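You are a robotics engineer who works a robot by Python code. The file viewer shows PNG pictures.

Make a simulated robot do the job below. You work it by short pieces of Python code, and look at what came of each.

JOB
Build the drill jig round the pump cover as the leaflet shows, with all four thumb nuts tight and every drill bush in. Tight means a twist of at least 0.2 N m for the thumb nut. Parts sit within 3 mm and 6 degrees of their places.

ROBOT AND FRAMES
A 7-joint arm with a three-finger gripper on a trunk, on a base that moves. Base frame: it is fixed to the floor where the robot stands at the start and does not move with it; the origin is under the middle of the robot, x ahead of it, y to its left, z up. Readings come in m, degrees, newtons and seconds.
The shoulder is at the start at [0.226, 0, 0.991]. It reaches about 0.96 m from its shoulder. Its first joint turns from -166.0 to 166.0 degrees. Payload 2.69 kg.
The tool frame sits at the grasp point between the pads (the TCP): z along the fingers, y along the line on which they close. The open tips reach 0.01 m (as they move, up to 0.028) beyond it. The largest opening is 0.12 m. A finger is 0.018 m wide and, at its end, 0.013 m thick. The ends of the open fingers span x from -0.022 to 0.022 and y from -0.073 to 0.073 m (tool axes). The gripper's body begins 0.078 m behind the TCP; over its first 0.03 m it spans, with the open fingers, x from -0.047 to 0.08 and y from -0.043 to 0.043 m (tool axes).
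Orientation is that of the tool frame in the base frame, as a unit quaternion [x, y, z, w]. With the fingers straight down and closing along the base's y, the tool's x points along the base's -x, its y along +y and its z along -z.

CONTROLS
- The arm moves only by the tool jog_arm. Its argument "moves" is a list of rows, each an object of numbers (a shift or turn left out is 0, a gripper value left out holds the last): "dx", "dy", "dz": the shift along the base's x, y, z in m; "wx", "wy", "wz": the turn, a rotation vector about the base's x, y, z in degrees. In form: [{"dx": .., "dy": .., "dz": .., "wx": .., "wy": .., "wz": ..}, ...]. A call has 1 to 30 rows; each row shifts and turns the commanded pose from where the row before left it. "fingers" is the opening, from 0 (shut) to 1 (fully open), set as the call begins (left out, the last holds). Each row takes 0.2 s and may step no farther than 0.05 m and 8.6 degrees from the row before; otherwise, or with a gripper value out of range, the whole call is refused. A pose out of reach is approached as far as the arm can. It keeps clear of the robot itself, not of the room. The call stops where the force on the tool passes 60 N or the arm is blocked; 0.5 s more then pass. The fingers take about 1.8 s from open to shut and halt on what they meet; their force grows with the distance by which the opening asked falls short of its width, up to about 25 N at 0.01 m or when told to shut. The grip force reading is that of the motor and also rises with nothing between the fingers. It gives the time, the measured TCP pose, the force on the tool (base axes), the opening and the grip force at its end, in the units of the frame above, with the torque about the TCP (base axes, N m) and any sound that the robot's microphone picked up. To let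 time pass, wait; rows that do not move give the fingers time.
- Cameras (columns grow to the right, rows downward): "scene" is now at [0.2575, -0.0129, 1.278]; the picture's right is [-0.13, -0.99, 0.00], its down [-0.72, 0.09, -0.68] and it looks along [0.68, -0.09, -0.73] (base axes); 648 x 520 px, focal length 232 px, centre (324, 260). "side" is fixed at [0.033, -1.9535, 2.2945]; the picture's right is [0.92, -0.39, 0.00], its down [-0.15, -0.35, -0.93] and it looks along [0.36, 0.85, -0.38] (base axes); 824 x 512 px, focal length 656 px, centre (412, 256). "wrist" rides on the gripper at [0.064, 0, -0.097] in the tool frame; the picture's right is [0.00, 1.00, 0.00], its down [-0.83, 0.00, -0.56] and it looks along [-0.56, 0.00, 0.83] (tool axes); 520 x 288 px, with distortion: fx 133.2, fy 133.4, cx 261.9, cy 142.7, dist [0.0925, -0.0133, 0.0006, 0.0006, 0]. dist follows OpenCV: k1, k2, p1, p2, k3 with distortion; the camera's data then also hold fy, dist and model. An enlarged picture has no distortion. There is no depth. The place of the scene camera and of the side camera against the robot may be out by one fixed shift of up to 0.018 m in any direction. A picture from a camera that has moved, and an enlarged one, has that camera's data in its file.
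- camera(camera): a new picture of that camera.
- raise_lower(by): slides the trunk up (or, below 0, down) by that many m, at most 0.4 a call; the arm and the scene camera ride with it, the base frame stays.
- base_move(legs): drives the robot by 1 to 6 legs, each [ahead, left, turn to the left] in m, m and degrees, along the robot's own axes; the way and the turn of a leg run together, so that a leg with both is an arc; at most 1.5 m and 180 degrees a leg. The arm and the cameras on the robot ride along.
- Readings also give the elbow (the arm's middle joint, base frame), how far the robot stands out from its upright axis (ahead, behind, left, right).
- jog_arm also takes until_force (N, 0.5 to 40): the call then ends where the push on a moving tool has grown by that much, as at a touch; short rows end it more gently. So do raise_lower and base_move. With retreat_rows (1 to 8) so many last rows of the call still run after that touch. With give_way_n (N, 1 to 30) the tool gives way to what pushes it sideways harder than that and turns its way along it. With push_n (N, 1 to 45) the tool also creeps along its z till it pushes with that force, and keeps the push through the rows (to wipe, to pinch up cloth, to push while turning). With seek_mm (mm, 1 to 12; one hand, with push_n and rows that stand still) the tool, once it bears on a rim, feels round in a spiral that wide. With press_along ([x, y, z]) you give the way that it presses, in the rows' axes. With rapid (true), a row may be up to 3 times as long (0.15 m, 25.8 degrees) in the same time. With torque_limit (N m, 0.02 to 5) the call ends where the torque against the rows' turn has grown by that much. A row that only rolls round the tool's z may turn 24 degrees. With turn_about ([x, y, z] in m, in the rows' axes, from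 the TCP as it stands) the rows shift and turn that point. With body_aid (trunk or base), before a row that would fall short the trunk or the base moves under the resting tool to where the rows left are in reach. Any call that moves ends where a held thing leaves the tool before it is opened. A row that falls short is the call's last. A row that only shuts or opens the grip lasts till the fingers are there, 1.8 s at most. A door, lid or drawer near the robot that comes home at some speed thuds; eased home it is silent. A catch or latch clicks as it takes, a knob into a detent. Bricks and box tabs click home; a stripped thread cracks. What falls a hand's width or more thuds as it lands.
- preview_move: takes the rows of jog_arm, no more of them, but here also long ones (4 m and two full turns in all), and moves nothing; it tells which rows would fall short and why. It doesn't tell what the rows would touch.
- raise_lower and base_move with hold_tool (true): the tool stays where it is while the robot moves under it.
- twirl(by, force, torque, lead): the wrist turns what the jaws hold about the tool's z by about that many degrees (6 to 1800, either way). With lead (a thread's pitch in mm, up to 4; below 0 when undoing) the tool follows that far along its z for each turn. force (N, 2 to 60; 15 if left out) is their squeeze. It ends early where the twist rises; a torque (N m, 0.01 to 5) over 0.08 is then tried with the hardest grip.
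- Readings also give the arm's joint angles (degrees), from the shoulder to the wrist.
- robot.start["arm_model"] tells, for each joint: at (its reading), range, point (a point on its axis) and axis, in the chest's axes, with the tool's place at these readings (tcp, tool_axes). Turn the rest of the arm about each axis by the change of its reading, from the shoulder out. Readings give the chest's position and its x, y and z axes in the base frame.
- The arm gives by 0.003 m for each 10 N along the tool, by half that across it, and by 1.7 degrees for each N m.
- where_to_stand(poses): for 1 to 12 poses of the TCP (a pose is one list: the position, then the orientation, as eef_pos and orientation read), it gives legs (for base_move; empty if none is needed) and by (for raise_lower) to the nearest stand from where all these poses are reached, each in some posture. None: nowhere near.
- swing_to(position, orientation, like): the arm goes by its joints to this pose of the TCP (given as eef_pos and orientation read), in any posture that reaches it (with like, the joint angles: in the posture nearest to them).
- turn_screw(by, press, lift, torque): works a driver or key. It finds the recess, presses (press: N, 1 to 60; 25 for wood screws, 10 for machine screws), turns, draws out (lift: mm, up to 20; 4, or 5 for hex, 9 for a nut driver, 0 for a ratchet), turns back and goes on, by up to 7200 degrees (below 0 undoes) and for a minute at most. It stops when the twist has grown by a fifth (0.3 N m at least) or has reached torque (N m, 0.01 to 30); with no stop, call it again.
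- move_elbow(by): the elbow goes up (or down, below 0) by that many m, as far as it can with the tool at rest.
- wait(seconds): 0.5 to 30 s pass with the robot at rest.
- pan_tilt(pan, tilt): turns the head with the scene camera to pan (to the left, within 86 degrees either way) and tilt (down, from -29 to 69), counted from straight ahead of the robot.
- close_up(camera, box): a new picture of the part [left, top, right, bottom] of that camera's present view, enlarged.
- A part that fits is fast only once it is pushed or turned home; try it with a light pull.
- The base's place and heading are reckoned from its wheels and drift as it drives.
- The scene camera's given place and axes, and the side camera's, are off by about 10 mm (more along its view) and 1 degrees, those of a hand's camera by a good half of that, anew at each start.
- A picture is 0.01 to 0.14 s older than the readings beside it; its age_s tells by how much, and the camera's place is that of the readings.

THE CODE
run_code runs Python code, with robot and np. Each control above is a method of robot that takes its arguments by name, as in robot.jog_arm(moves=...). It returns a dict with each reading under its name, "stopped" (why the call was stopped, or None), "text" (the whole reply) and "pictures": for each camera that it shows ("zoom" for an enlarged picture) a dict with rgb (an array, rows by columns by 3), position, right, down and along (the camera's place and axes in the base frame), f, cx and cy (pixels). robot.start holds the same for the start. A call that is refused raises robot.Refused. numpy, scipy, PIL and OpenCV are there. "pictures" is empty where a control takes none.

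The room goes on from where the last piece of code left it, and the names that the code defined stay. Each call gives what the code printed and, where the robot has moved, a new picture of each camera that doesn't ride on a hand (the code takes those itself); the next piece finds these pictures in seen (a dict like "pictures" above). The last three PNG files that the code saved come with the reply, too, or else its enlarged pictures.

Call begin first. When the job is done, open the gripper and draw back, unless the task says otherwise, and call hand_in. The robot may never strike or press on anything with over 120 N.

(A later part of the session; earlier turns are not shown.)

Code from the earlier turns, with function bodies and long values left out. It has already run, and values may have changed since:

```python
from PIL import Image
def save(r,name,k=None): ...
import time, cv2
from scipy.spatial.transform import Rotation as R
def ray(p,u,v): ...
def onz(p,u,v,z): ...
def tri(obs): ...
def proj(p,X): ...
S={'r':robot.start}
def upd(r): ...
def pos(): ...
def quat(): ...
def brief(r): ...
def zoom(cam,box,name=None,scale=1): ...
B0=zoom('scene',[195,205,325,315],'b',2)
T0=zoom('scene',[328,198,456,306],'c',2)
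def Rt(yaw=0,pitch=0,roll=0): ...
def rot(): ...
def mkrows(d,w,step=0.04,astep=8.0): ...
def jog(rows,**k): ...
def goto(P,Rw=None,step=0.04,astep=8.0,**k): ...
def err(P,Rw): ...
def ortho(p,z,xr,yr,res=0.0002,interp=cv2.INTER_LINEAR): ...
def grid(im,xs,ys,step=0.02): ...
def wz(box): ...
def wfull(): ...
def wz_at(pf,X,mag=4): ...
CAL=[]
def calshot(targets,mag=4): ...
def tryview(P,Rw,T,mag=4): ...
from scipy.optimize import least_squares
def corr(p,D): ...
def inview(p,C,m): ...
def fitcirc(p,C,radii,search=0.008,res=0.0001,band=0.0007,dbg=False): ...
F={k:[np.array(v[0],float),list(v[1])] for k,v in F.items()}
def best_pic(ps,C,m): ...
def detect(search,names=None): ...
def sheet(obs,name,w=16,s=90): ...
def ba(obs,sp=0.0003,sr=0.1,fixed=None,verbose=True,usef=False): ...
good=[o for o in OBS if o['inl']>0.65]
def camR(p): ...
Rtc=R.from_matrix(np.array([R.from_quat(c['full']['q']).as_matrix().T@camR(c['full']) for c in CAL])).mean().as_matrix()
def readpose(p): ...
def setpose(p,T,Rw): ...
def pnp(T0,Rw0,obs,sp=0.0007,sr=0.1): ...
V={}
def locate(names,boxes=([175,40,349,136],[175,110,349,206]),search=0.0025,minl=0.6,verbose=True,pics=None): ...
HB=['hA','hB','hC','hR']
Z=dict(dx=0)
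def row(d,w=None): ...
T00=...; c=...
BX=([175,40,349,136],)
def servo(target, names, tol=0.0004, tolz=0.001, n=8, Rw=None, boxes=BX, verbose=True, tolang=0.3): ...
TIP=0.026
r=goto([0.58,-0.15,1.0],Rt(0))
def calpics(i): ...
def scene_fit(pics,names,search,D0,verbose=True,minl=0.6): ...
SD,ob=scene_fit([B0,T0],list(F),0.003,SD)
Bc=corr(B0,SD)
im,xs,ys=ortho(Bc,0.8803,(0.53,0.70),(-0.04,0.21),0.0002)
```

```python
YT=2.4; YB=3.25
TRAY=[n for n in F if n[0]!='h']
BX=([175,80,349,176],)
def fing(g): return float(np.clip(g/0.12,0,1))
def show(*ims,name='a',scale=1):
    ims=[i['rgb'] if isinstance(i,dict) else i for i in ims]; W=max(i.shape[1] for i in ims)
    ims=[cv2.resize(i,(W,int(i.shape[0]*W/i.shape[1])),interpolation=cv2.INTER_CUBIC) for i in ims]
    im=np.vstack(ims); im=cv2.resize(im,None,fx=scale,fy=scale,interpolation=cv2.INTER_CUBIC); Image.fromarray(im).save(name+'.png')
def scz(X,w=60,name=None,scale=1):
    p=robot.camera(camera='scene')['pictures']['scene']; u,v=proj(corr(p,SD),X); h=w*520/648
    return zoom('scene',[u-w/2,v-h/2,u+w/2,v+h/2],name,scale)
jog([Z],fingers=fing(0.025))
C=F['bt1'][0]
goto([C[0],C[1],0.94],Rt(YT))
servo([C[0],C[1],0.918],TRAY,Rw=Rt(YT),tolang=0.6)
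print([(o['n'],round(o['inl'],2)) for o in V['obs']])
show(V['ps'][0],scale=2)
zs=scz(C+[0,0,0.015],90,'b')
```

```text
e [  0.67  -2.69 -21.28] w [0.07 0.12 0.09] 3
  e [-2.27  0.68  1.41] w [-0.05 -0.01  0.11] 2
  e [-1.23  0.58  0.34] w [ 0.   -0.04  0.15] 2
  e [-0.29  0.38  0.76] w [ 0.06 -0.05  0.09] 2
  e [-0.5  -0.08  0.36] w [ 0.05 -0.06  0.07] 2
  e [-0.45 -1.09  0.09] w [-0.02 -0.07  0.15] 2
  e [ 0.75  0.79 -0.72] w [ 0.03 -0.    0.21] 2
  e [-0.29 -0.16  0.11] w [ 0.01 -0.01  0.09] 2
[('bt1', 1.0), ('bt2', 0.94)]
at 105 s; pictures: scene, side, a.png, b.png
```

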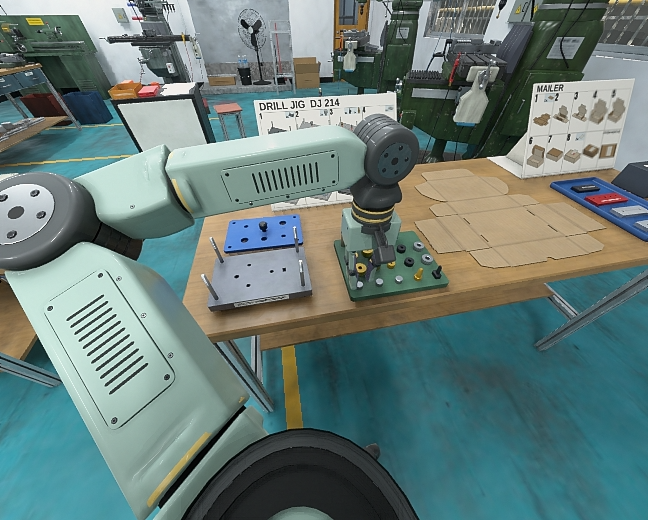

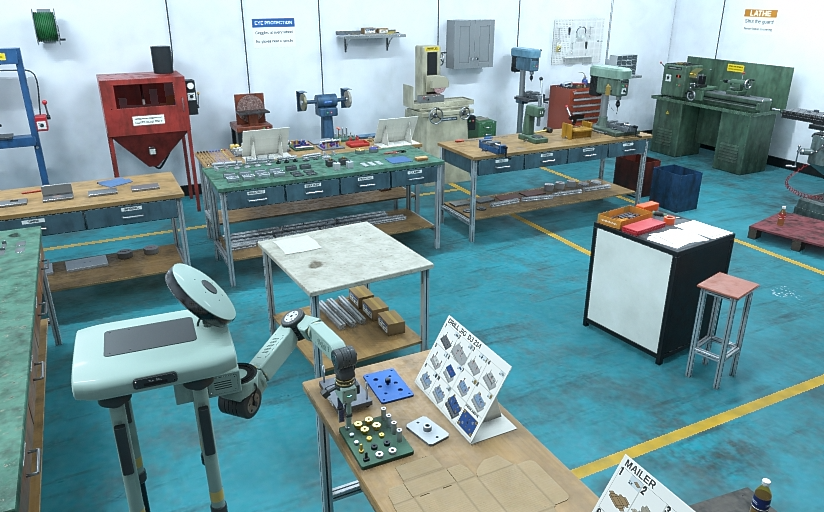

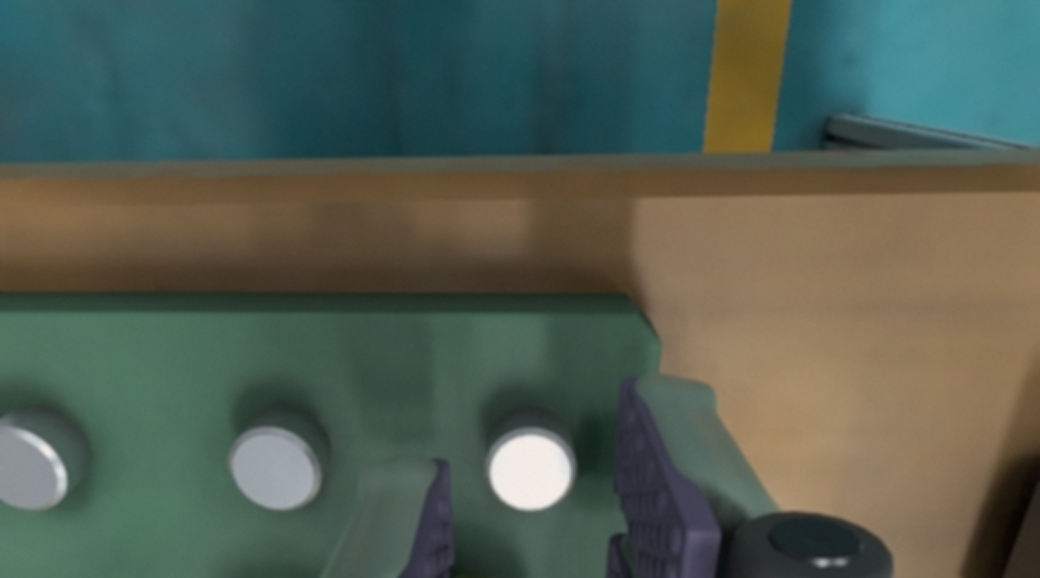

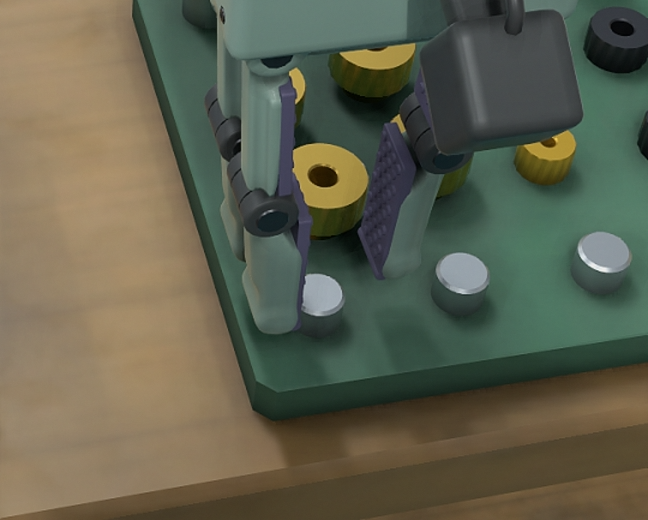

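```python
def toolpic(p): return setpose(p,np.zeros(3),np.eye(3))
pt=toolpic(V['ps'][0])
for uv in ((450,460),(620,378),(610,537)):
    print(onz(pt,uv[0]/2,uv[1]/2,TIP)*1000)
r=jog([row([0,0,-0.005])]*3,until_force=3)
servo([C[0],C[1],0.902],TRAY,tol=0.0005)
r=jog([row([0,0,-0.002])]*8,until_force=3); brief(r)
locate(TRAY,BX); print('tray z',V['T'][2]-TIP)
show(V['ps'][0],scale=2)
zs=scz(C+[0,0,0.0],90,'b')
```

```text
[  9.0364 -13.1506  26.    ]
[22.2997 12.8513 26.    ]
[-4.7602 13.133  26.    ]
  e [ 0.67 -0.44 -1.23] w [0. 0. 0.] 2
  e [ 1.8   0.69 -1.87] w [0. 0. 0.] 2
  e [-2.3   0.01  1.31] w [0. 0. 0.] 2
  e [-0.91 -0.2   1.31] w [0. 0. 0.] 2
  e [0.32 0.64 0.18] w [0. 0. 0.] 2
  e [0.32 0.56 0.18] w [0. 0. 0.] 2
  e [ 0.3  -0.49  0.05] w [0. 0. 0.] 2
  e [ 0.27 -0.44  0.1 ] w [0. 0. 0.] 2
  e [ 0.25 -0.45  0.08] w [0. 0. 0.] 2
stopped: stopped in row 6: the force on the tool changed by as much as was asked; the commanded pose now lies on the row's line, as far along as the tool got
t 112.0 pos [0.56, -0.1306, 0.8942] q [-0.021, 1.0, 0.0, 0.0] F [0.2, -0.6, 0.7] M [0.02, 0.02, 0.02] gap 0.0255 grip 0.0 stopped stopped in row 6: the force on the tool changed by as much as was asked; the commanded pose now lies on the row's line, as far along as the tool got
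vis [ 559.3909 -130.3273  893.2126] vis-read [-1.11  2.23 -1.78] ang [-0.02  0.07  2.22] {'nut1': np.float64(0.1), 'bt1': np.float64(0.04), 'bt2': np.float64(0.78)}
tray z 0.8672125868901995
at 112 s; pictures: scene, side, a.png, b.png
```

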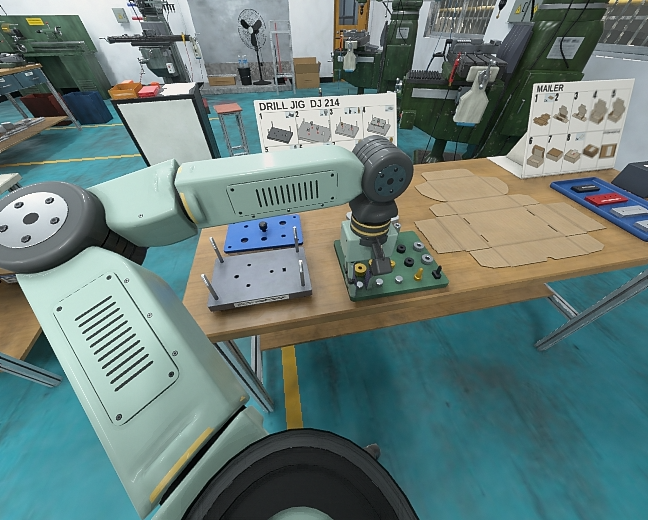

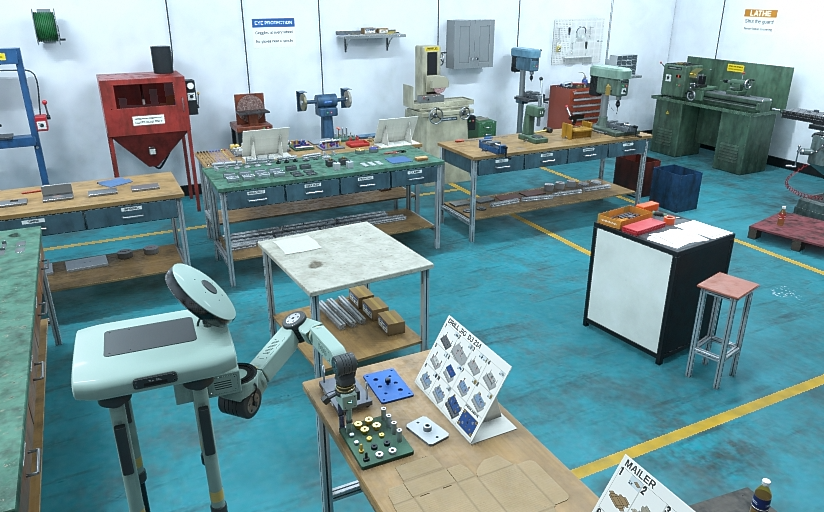

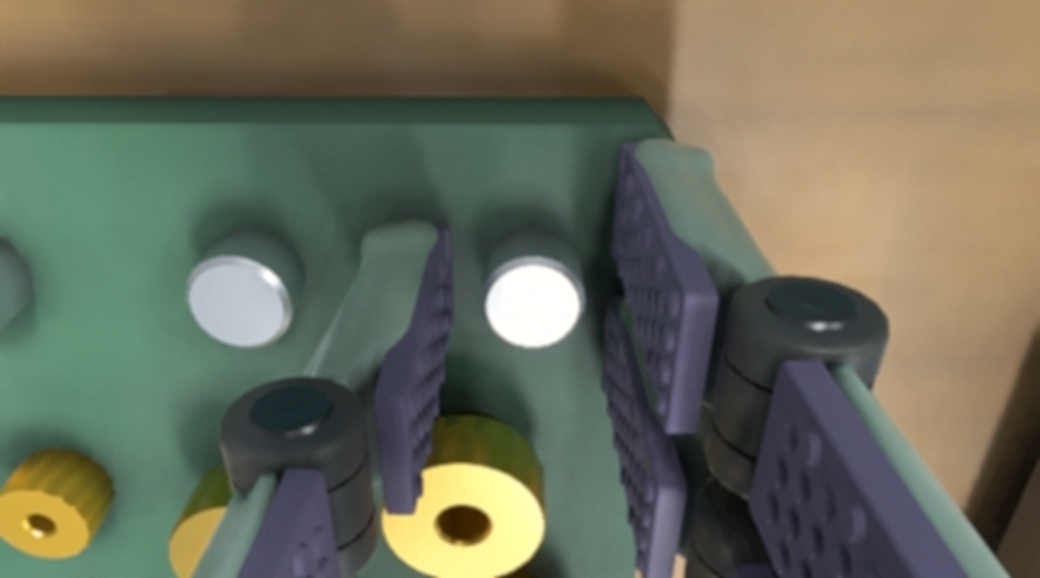

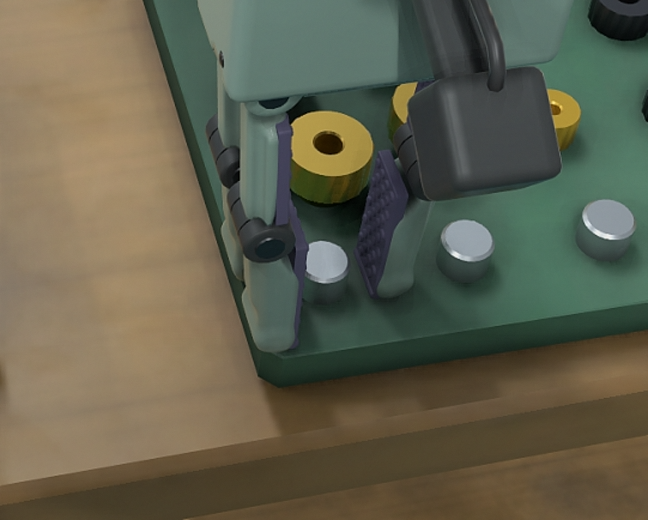

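```python
r=jog([row([0,0,0.0015]),Z]); locate(TRAY,BX); Tg=V['T'].copy()
r=jog([Z],fingers=fing(0.013)); brief(r)
r=jog([Z,Z,Z],fingers=0); brief(r)
locate(TRAY,BX); p1=V['ps'][0]
print('part in tool',V['R'].T@(C-V['T'])*1000)
r=jog([row([0,0,0.003])]*4+[Z,Z]); brief(r)
r=jog([row([0,0,0.005])]*3+[Z,Z]); brief(r)
p2=wz([218,100,305,148])
show(p1,p2,scale=1.5)
zs=scz(C+[0,0,0.02],70,'b')
```

```text
vis [ 559.6599 -130.2829  893.8235] vis-read [ 0.51  1.22 -2.  ] ang [-0.04 -0.05  2.24] {'nut1': np.float64(0.09), 'sb1': np.float64(0.04), 'bt1': np.float64(0.04), 'bt2': np.float64(0.09)}
t 113.3 pos [0.5595, -0.1316, 0.8953] q [-0.021, 1.0, 0.0, 0.0] F [0.4, 0.4, -0.8] M [0.03, -0.04, 0.0] gap 0.0148 grip 2.7 stopped None
t 114.5 pos [0.5595, -0.1316, 0.8953] q [-0.021, 1.0, 0.0, 0.0] F [0.0, -0.7, 0.2] M [0.01, 0.0, 0.0] gap 0.0148 grip 21.8 stopped None
vis [ 559.7661 -130.37    893.7498] vis-read [ 0.52  1.13 -2.08] ang [-0.03 -0.05  2.26] {'nut1': np.float64(0.02), 'sb1': np.float64(0.04), 'bt1': np.float64(0.3), 'bt2': np.float64(0.13)}
part in tool [ 0.2547  0.0287 15.9241]
t 115.8 pos [0.5601, -0.1311, 0.9082] q [-0.021, 1.0, 0.0, 0.0] F [0.5, 0.2, 0.6] M [-0.01, 0.0, 0.02] gap 0.0148 grip 21.3 stopped None
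t 116.9 pos [0.5608, -0.132, 0.9244] q [-0.021, 1.0, 0.0, 0.0] F [0.5, -0.6, -1.0] M [-0.01, 0.01, 0.0] gap 0.0148 grip 21.6 stopped None
at 117 s; pictures: scene, side, a.png, b.png
```

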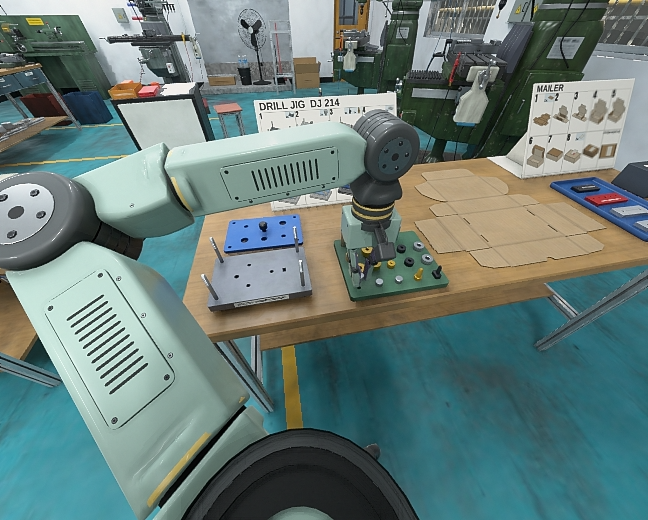

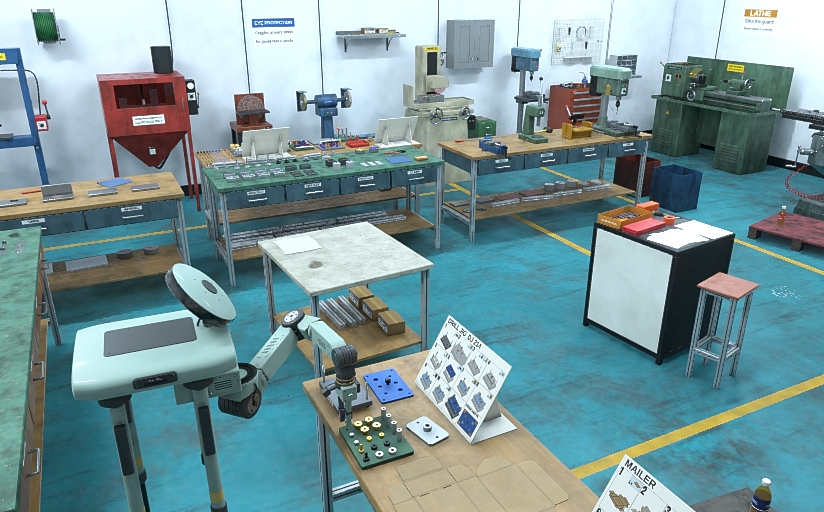

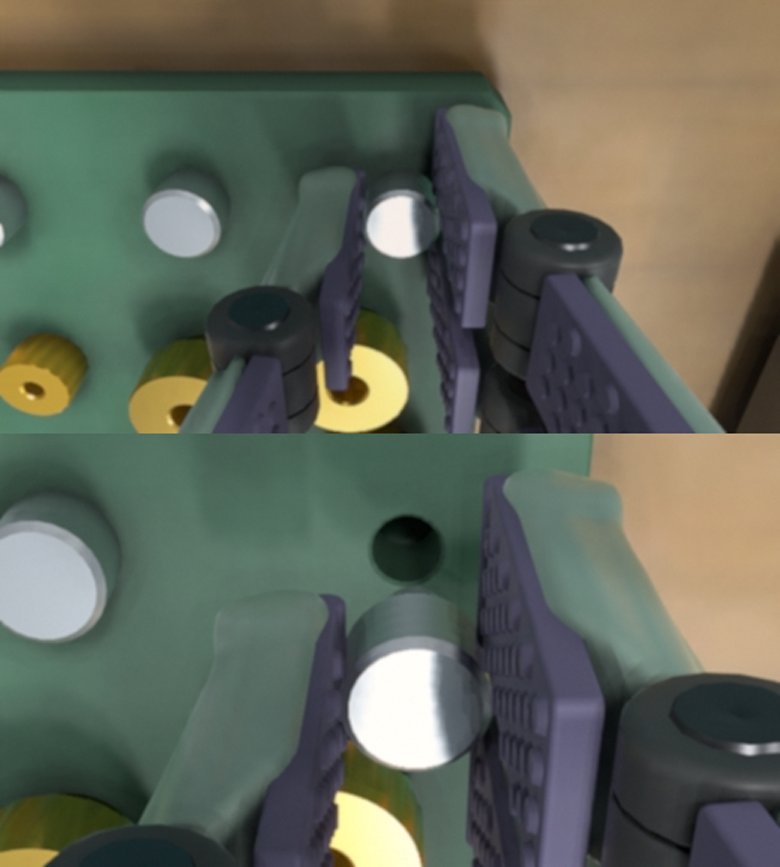

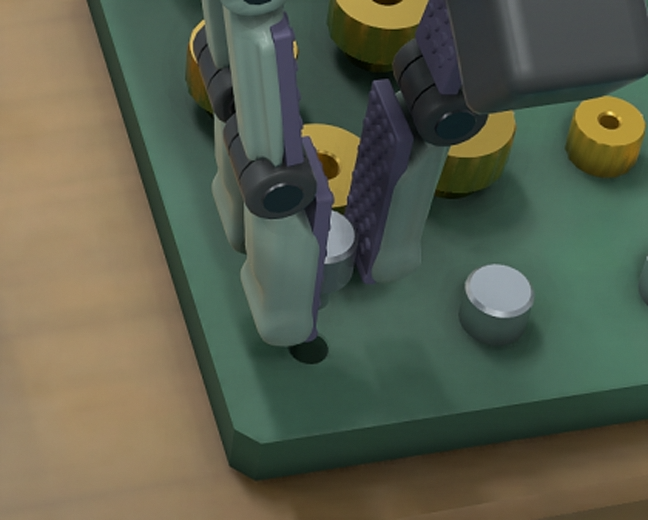

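```python
def held(z,radii,search=0.002,p=None,xy=(0,0.0005)):
    p=p or wz([218,100,305,148]); o=fitcirc(toolpic(p),[xy[0],xy[1],z],radii,search,res=0.00006,band=0.0005,dbg=True)
    print('held',o['X']*1000,o['r']*2000,round(o['inl'],2),round(o['score'],2)); return o
o=held(0.016,[0.007],p=p2); o2=held(0.017,[0.008],p=p2)
show(o['im'],o2['im'],name='b')
def transit(P,Rw,zs=1.02):
    p=pos()
    if p[2]<zs-0.003: goto([p[0],p[1],zs],None,step=0.03)
    goto([P[0],P[1],max(zs,P[2])],Rw)
    if P[2]<zs: goto(P,Rw,step=0.02)
H=F['hA'][0]
transit([H[0],H[1],0.945],Rt(YB),1.01)
servo([H[0],H[1]-0.0005,0.936],HB,Rw=Rt(YB),tolang=0.6,tol=0.0006)
print([(o['n'],round(o['inl'],2)) for o in V['obs']])
show(V['ps'][0],wfull(),scale=2)
zs=scz(H+[0,0,0.02],70,'c')
```

```text
held [ 0.2272  0.2785 16.    ] [14.3329] 0.93 0.72
held [ 0.4441  0.39   17.    ] [15.9538] 0.69 0.6
  e [-0.45 -1.87 -9.21] w [ 0.03  0.   -0.27] 2
  e [-1.45  0.08  1.82] w [ 0.08 -0.08 -0.28] 1
  e [ 1.1  -0.4   0.36] w [-0.03  0.02 -0.26] 1
  e [-0.17  1.5   0.3 ] w [ 0.07 -0.   -0.27] 1
  e [-0.31  0.5   0.35] w [-0.01 -0.   -0.23] 1
[('hA', 0.79)]
at 123 s; pictures: scene, side, b.png, a.png, c.png
```

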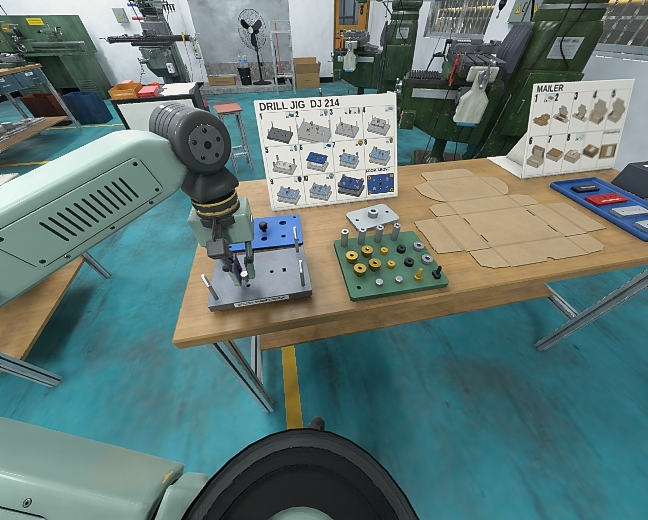

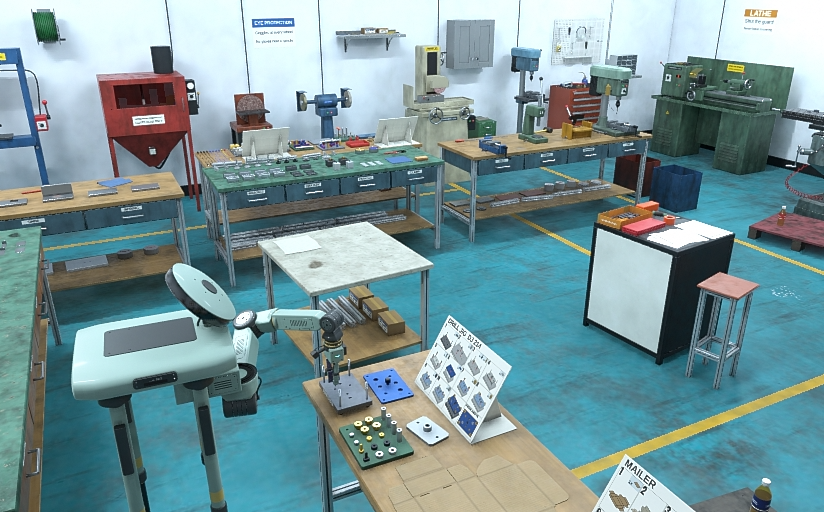

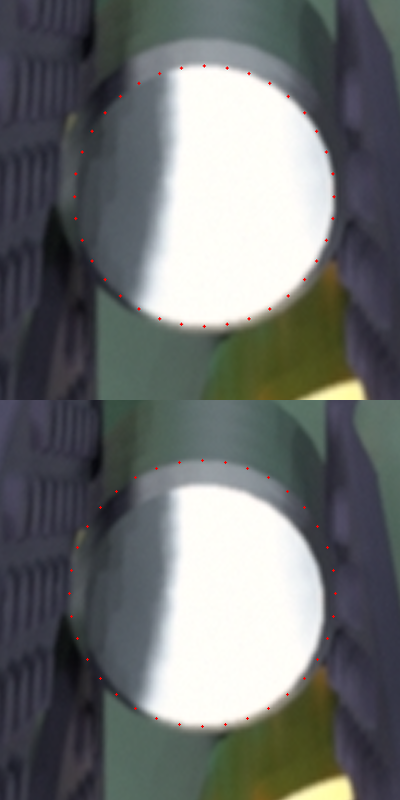

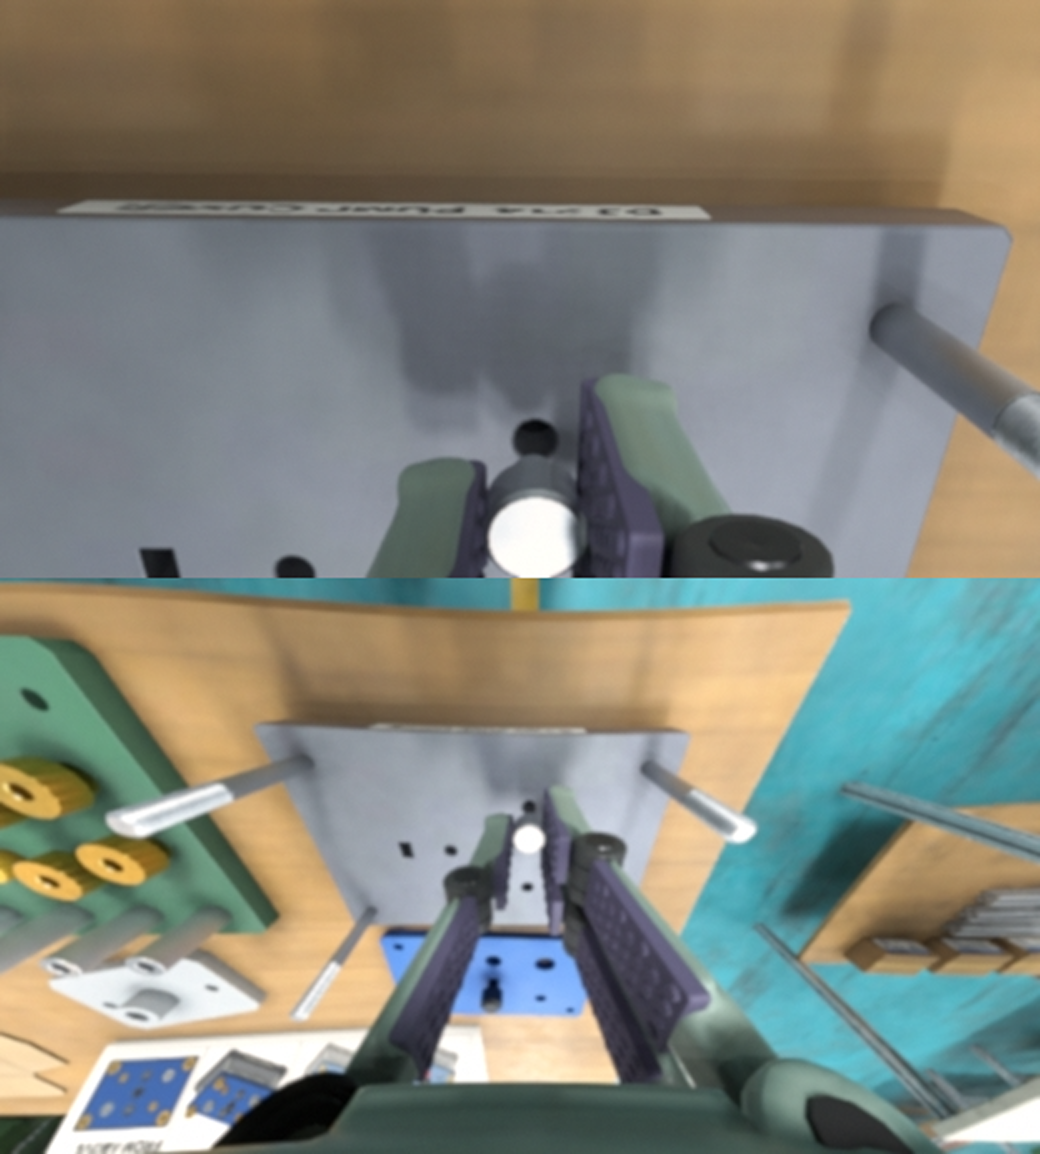

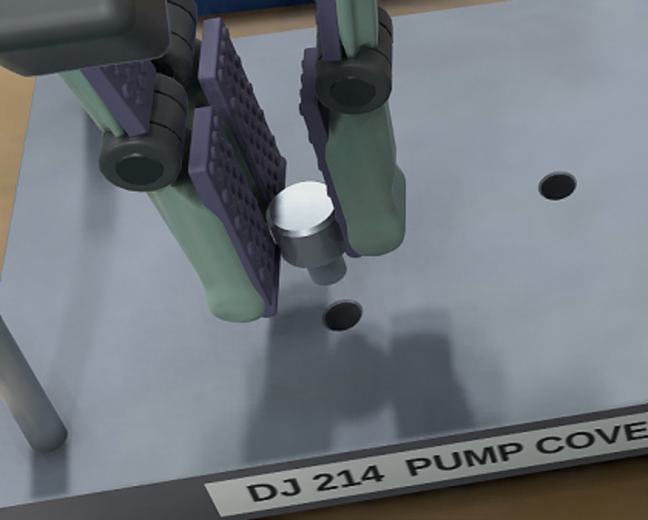

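```python
BX=([175,92,349,188],)
def servo(target,names,tol=0.0004,tolz=0.001,n=10,Rw=None,boxes=None,verbose=True,tolang=0.6,gain=0.7):
    out=[]
    for i in range(n+1):
        T,Rm=locate(names,boxes=boxes or BX,verbose=False)
        tg=target(Rm) if callable(target) else np.asarray(target)
        e=tg-T; w=np.zeros(3) if Rw is None else (Rw*R.from_matrix(Rm).inv()).as_rotvec(degrees=True)
        out.append('%s/%d'%((e*1000).round(1),len(V['obs'])))
        if len(V['obs'])==0: print('no features',out); return None
        if np.hypot(*e[:2])<tol and abs(e[2])<tolz and np.abs(w).max()<tolang or i==n:
            if verbose: print('servo',' '.join(out),'w',w.round(2),[o['n'] for o in V['obs']])
            return e
        if abs(e[2])<tolz*0.6: e[2]=0
        if np.abs(w).max()<tolang: w=w*0
        jog(mkrows(np.where(np.abs(e)<0.003,gain,1)*e,w,0.01,3)+[Z])
G=np.array([0.0002,0.0004,0.028])
def over(H,G,dz): return lambda Rm: np.asarray(H)+[0,0,dz]-Rm@G
servo(over(H,G,0.014),HB,Rw=Rt(YB),tol=0.0003)
show(V['ps'][0],scale=2)
zs=scz(H+[0,0,0.01],50,'b')
```

```text
servo [ -0.4   0.5 -12.7]/3 [1.  0.3 0.8]/2 [ 0.2 -0.1  0.1]/2 w [-0.02 -0.08 -0.29] ['hB', 'hC']
at 125 s; pictures: scene, side, a.png, b.png
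```

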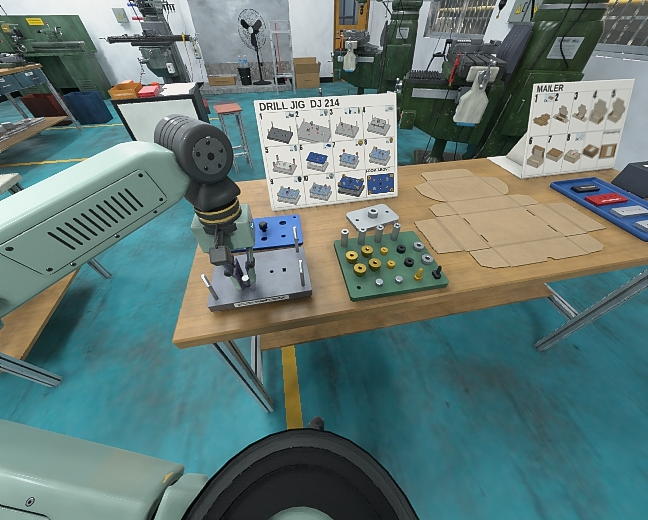

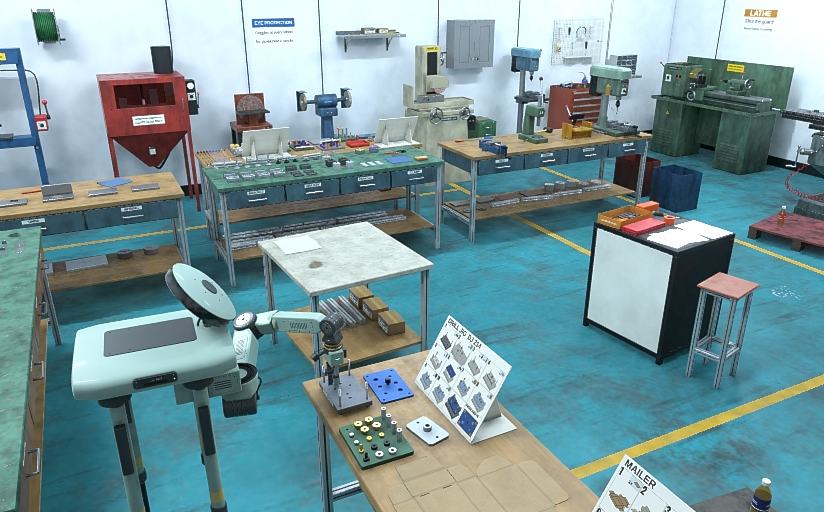

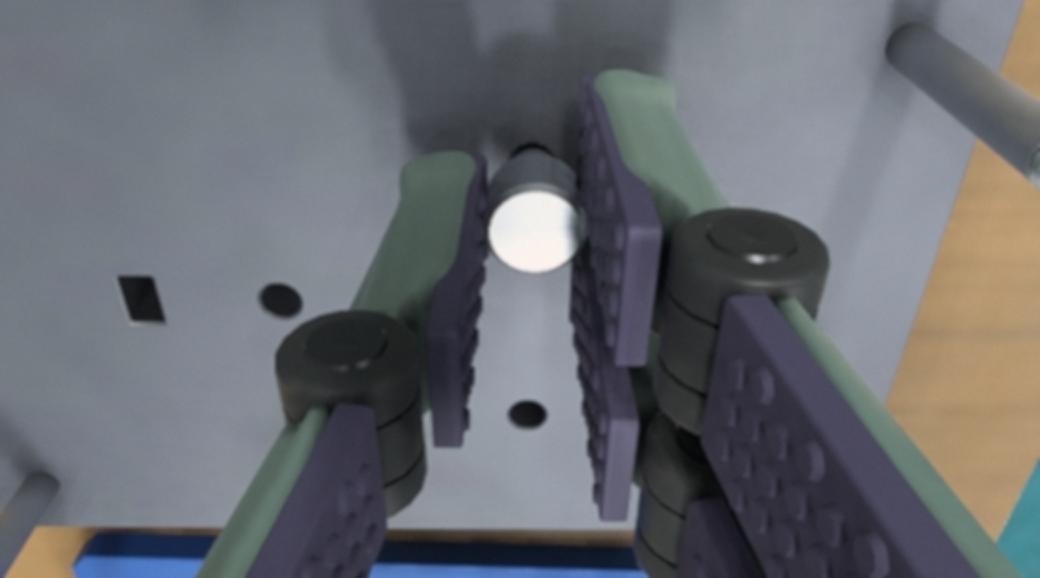

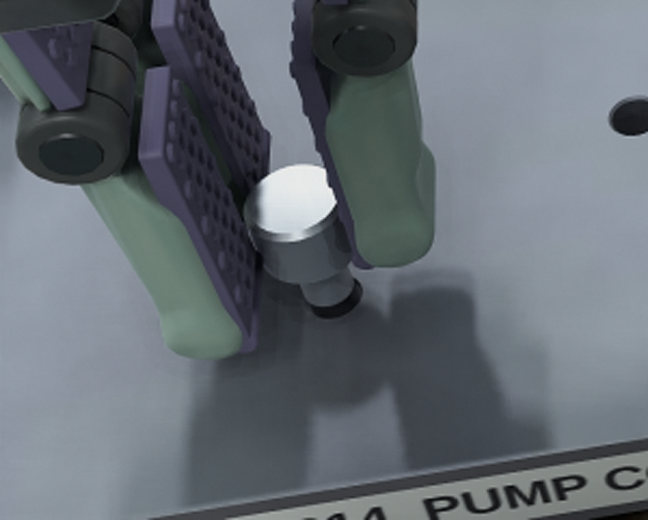

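```python
def resid(H,G,names):
    T,Rm=locate(names,BX,verbose=False); e=T+Rm@G-np.asarray(H); print('part-hole mm',(e*1000).round(2),[o['n'] for o in V['obs']]); return e
r=jog([row([0,0,-0.002])]*9,until_force=5); brief(r)
e=resid(H,G,HB)
show(V['ps'][0],scale=2)
zs=scz(H+[0,0,0.01],50,'b')
```

```text
stopped: stopped in row 9: the force on the tool changed by as much as was asked; the commanded pose now lies on the row's line, as far along as the tool got
t 126.9 pos [0.5868, 0.1021, 0.9095] q [-0.03, 1.0, 0.001, -0.001] F [-0.2, 1.0, 0.6] M [0.01, -0.02, 0.03] gap 0.0148 grip 20.8 stopped stopped in row 9: the force on the tool changed by as much as was asked; the commanded pose now lies on the row's line, as far along as the tool got
part-hole mm [ 0.51 -0.28 -0.52] ['hB', 'hC']
at 127 s; pictures: scene, side, a.png, b.png
```

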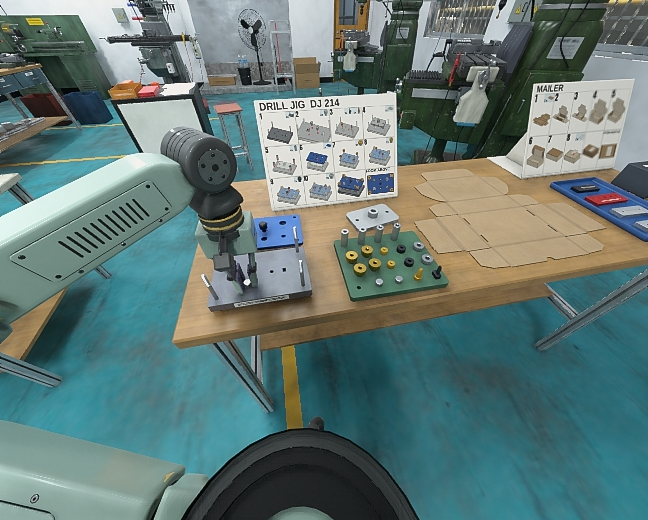

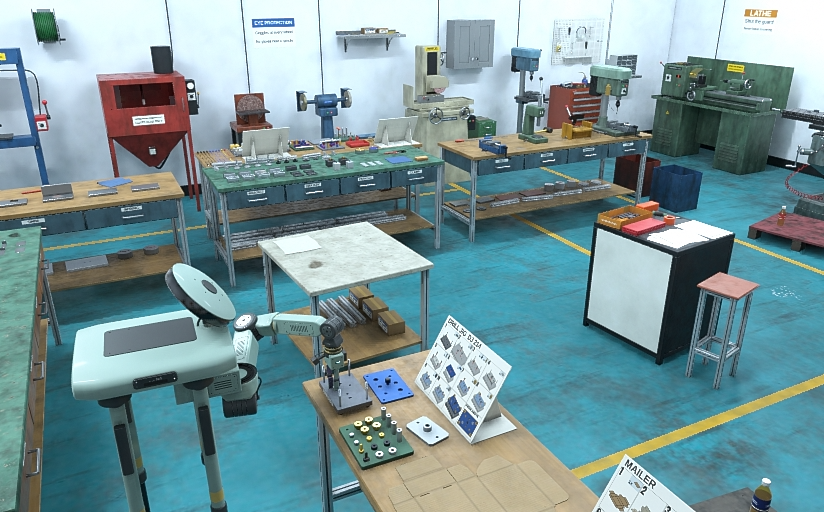

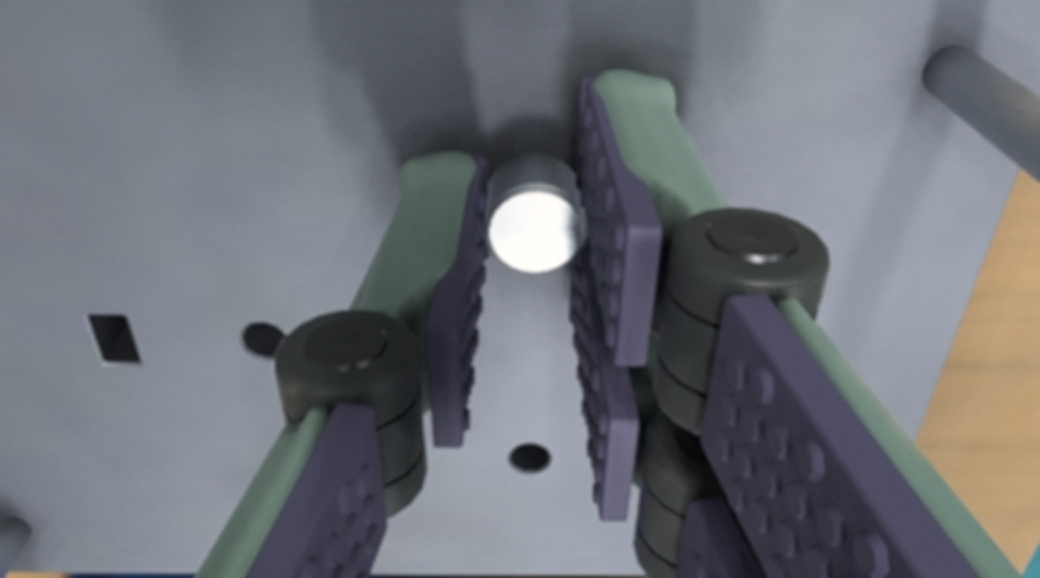

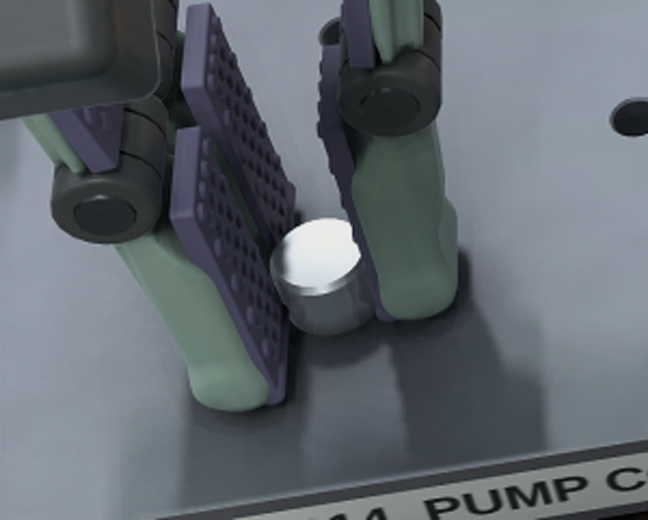

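```python
def press(N=10,d=0.006):
    r=jog([row([0,0,-0.001])]*int(d/0.001),until_force=N); return r
def release(gap,up=0.03):
    r=jog([Z],fingers=fing(gap)); 
    r=jog([row([0,0,0.005])]*3+mkrows([0,0,up-0.015],[0,0,0],0.02)); return r
press(); brief(S['r']); resid(H,G,HB)
release(0.023)
ZT=0.866
def gone(n,rhole=None):
    if n in TRAY: TRAY.remove(n)
    if rhole:
        F['e'+n]=[np.array([F[n][0][0],F[n][0][1],ZT]),[rhole]]; TRAY.append('e'+n)
gone('bt1',0.0044)
HB.remove('hA'); F['pA']=[F['hA'][0]+[0,0,0.012],[0.0072]]; HB.append('pA')
locate(HB,BX); show(V['ps'][0],name='a')
def approach(C,names,yaw,gap,ztip,nest=0.0005,zs=1.0,ztop=None,tol=0.0004):
    C=np.asarray(C); ztop=C[2] if ztop is None else ztop
    Rw=Rt(yaw); g=np.array([0,nest,0]); xy=C-Rw.apply(g)
    transit([xy[0],xy[1],ztop+TIP+0.03],Rw,zs)
    jog([Z],fingers=fing(gap))
    servo([xy[0],xy[1],ztop+TIP+0.012],names,Rw=Rw,tol=0.001,tolz=0.002)
    dz=ztip+TIP+0.002-V['T'][2]
    r=jog(mkrows([0,0,dz],[0,0,0],0.004),until_force=4)
    if r['stopped']: brief(r); return None
    return servo([xy[0],xy[1],ztip+TIP],names,Rw=Rw,tol=tol,tolz=0.0008)
C=F['bt2'][0]
approach(C,TRAY,YT,0.023,ZT+0.0025)
show(V['ps'][0],name='b',scale=2)
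```

```text
stopped: stopped in row 5: the force on the tool changed by as much as was asked; the commanded pose now lies on the row's line, as far along as the tool got
t 128.4 pos [0.5867, 0.1021, 0.9095] q [-0.03, 1.0, 0.0, -0.001] F [0.1, -0.3, 0.2] M [0.01, -0.01, 0.05] gap 0.0148 grip 21.7 stopped stopped in row 5: the force on the tool changed by as much as was asked; the commanded pose now lies on the row's line, as far along as the tool got
part-hole mm [ 0.28 -0.26 -0.44] ['hB', 'hC']
vis [585.2808 101.6492 938.2172] vis-read [0.47 0.03 0.23] ang [0.26 0.01 3.37] {'hB': np.float64(0.05), 'hC': np.float64(0.05), 'pA': np.float64(0.12)}
servo [ -2.1  -1.1 -14.7]/7 [-0.2  2.4 -0.5]/7 [-0.3 -0.   0.4]/6 w [ 0.07 -0.16  0.21] ['nut3', 'mb1', 'mb2', 'bt2', 'bt3', 'ebt1']
servo [-0.8 -1.4 -1.3]/4 [ 0.6 -0.4 -0.1]/4 [-0.6 -0.2 -0. ]/4 [-0.5 -0.2 -0.1]/4 [ 0.5  0.6 -0.1]/4 [-0.  -0.4 -0.6]/4 [ 0.2  0.7 -0.5]/4 [-0.  -0.3  0.6]/4 w [ 0.06 -0.18  0.23] ['nut3', 'bt2', 'bt3', 'ebt1']
at 141 s; pictures: scene, side, a.png, b.png
```

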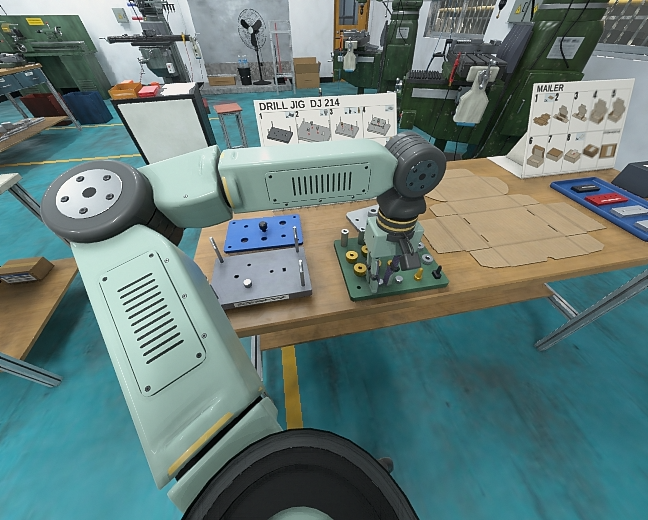

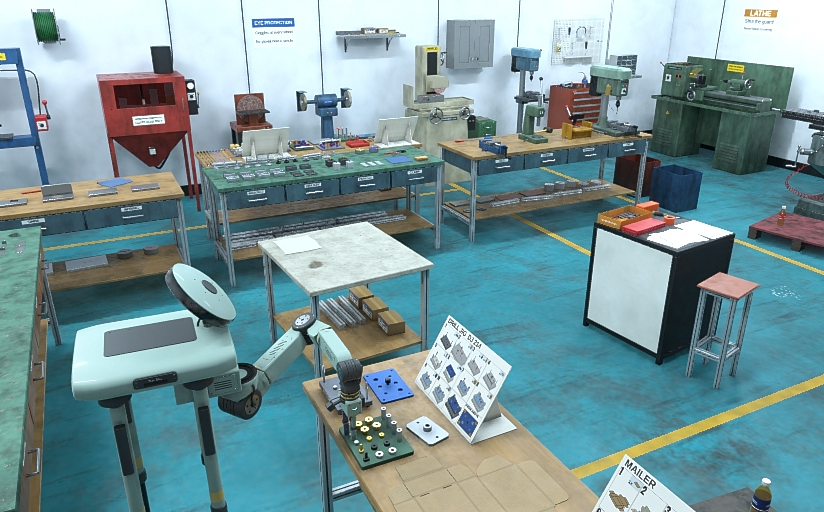

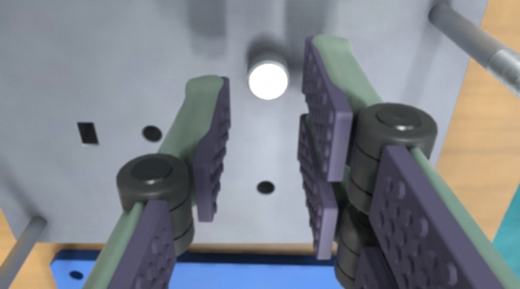

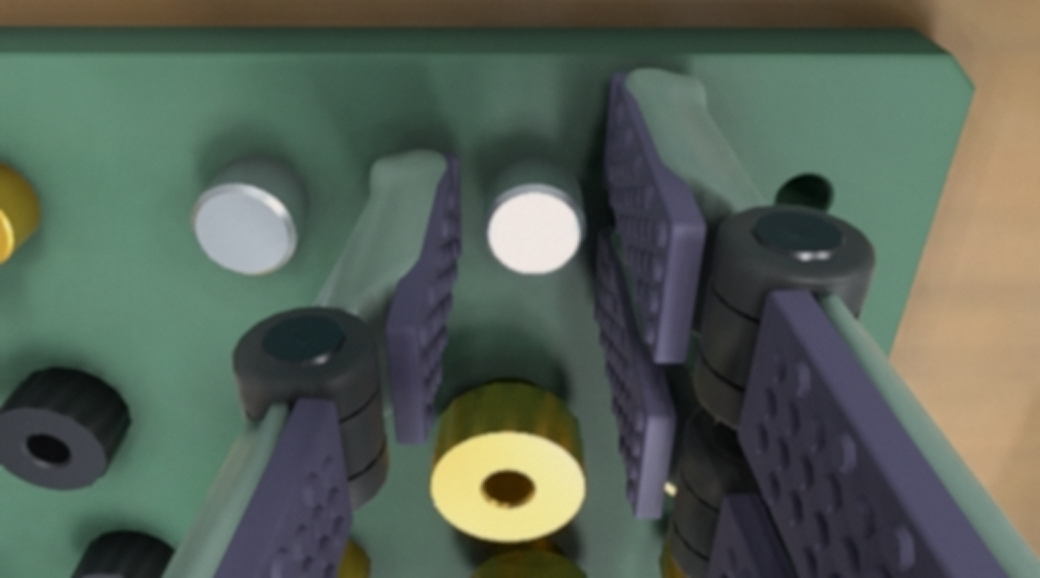

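```python
BX2=([175,20,349,116],[175,92,349,188])
def grip_lift(C,w,names,lift=0.027,boxes=None):
    r=jog([Z],fingers=fing(w-0.003)); r=jog([Z,Z,Z],fingers=0); brief(r)
    locate(names,boxes or BX,verbose=False); g=V['R'].T@(np.asarray(C)-V['T']); print('part top in tool',g*1000)
    r=jog([row([0,0,0.003])]*4+[Z,Z]); f=np.array(r['force'])
    if np.linalg.norm(f)>3: brief(r)
    r=jog(mkrows([0,0,lift-0.012],[0,0,0],0.005)+[Z,Z]); brief(r)
    return g
def resid(H,G,names,boxes=None):
    T,Rm=locate(names,boxes or BX2,verbose=False); e=T+Rm@G-np.asarray(H); print('part-hole mm',(e*1000).round(2),[o['n'] for o in V['obs']]); return e
def place(H,G,names,yaw,hover,zs=1.01,tol=0.0003,N=5,boxes=None,extra=0.004):
    Rw=Rt(yaw); P=np.asarray(H)-Rw.apply(G); boxes=boxes or BX2
    transit(P+[0,0,hover+0.016],Rw,zs)
    servo(over(H,G,hover+0.010),names,Rw=Rw,tol=0.001,tolz=0.002,boxes=boxes)
    e=servo(over(H,G,hover),names,Rw=Rw,tol=tol,tolz=0.0008,boxes=boxes,n=14)
    if e is None or np.hypot(*e[:2])>2*tol: print('not aligned'); return None
    r=jog(mkrows([0,0,-hover-extra],[0,0,0],0.002),until_force=N); brief(r)
    return resid(H,G,names,boxes)
g=grip_lift(C,0.016,TRAY); gone('bt2',0.0044)
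o=held(g[2],[0.0071])
G=np.array([o['X'][0]*0.5,0.0004,g[2]+0.012]); H=F['hB'][0]
e=place(H,G,HB,YB,0.0135)
show(*V['ps'],name='a'); zs=scz(H+[0,0,0.01],50,'b')
```

```text
t 142.9 pos [0.5617, -0.1773, 0.8979] q [-0.022, 1.0, -0.002, 0.002] F [-0.6, 0.2, 1.8] M [0.02, 0.01, 0.0] gap 0.0148 grip 22.1 stopped None
part top in tool [ 0.0118  0.1525 16.9263]
t 145.3 pos [0.5595, -0.1771, 0.9214] q [-0.022, 1.0, -0.002, 0.001] F [-0.1, -0.4, 0.6] M [-0.03, 0.01, -0.04] gap 0.0148 grip 22.1 stopped None
held [-0.0365  0.2373 16.9263] [14.2967] 0.93 0.79
servo [-1.9  2.8 -5.7]/4 [0.2 0.9 0.4]/4 w [-0.03  0.04 -0.12] ['hB', 'hC', 'hR', 'pA']
servo [ 0.2  0.9 -9.6]/4 [1.1 0.7 0.3]/3 [ 1.  -0.3 -0.7]/3 [ 0.1 -0.1  0.3]/3 w [-0.1  -0.   -0.11] ['hC', 'hR', 'pA']
stopped: stopped in row 9: the force on the tool changed by as much as was asked; the commanded pose now lies on the row's line, as far along as the tool got
t 154.8 pos [0.6477, 0.107, 0.9114] q [-0.03, 1.0, 0.0, 0.0] F [-0.7, -0.5, 1.0] M [-0.06, 0.0, -0.01] gap 0.0148 grip 21.8 stopped stopped in row 9: the force on the tool changed by as much as was asked; the commanded pose now lies on the row's line, as far along as the tool got
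part-hole mm [ 0.62  0.19 -0.09] ['hC', 'hR', 'pA']
at 155 s; pictures: scene, side, a.png, b.png
```

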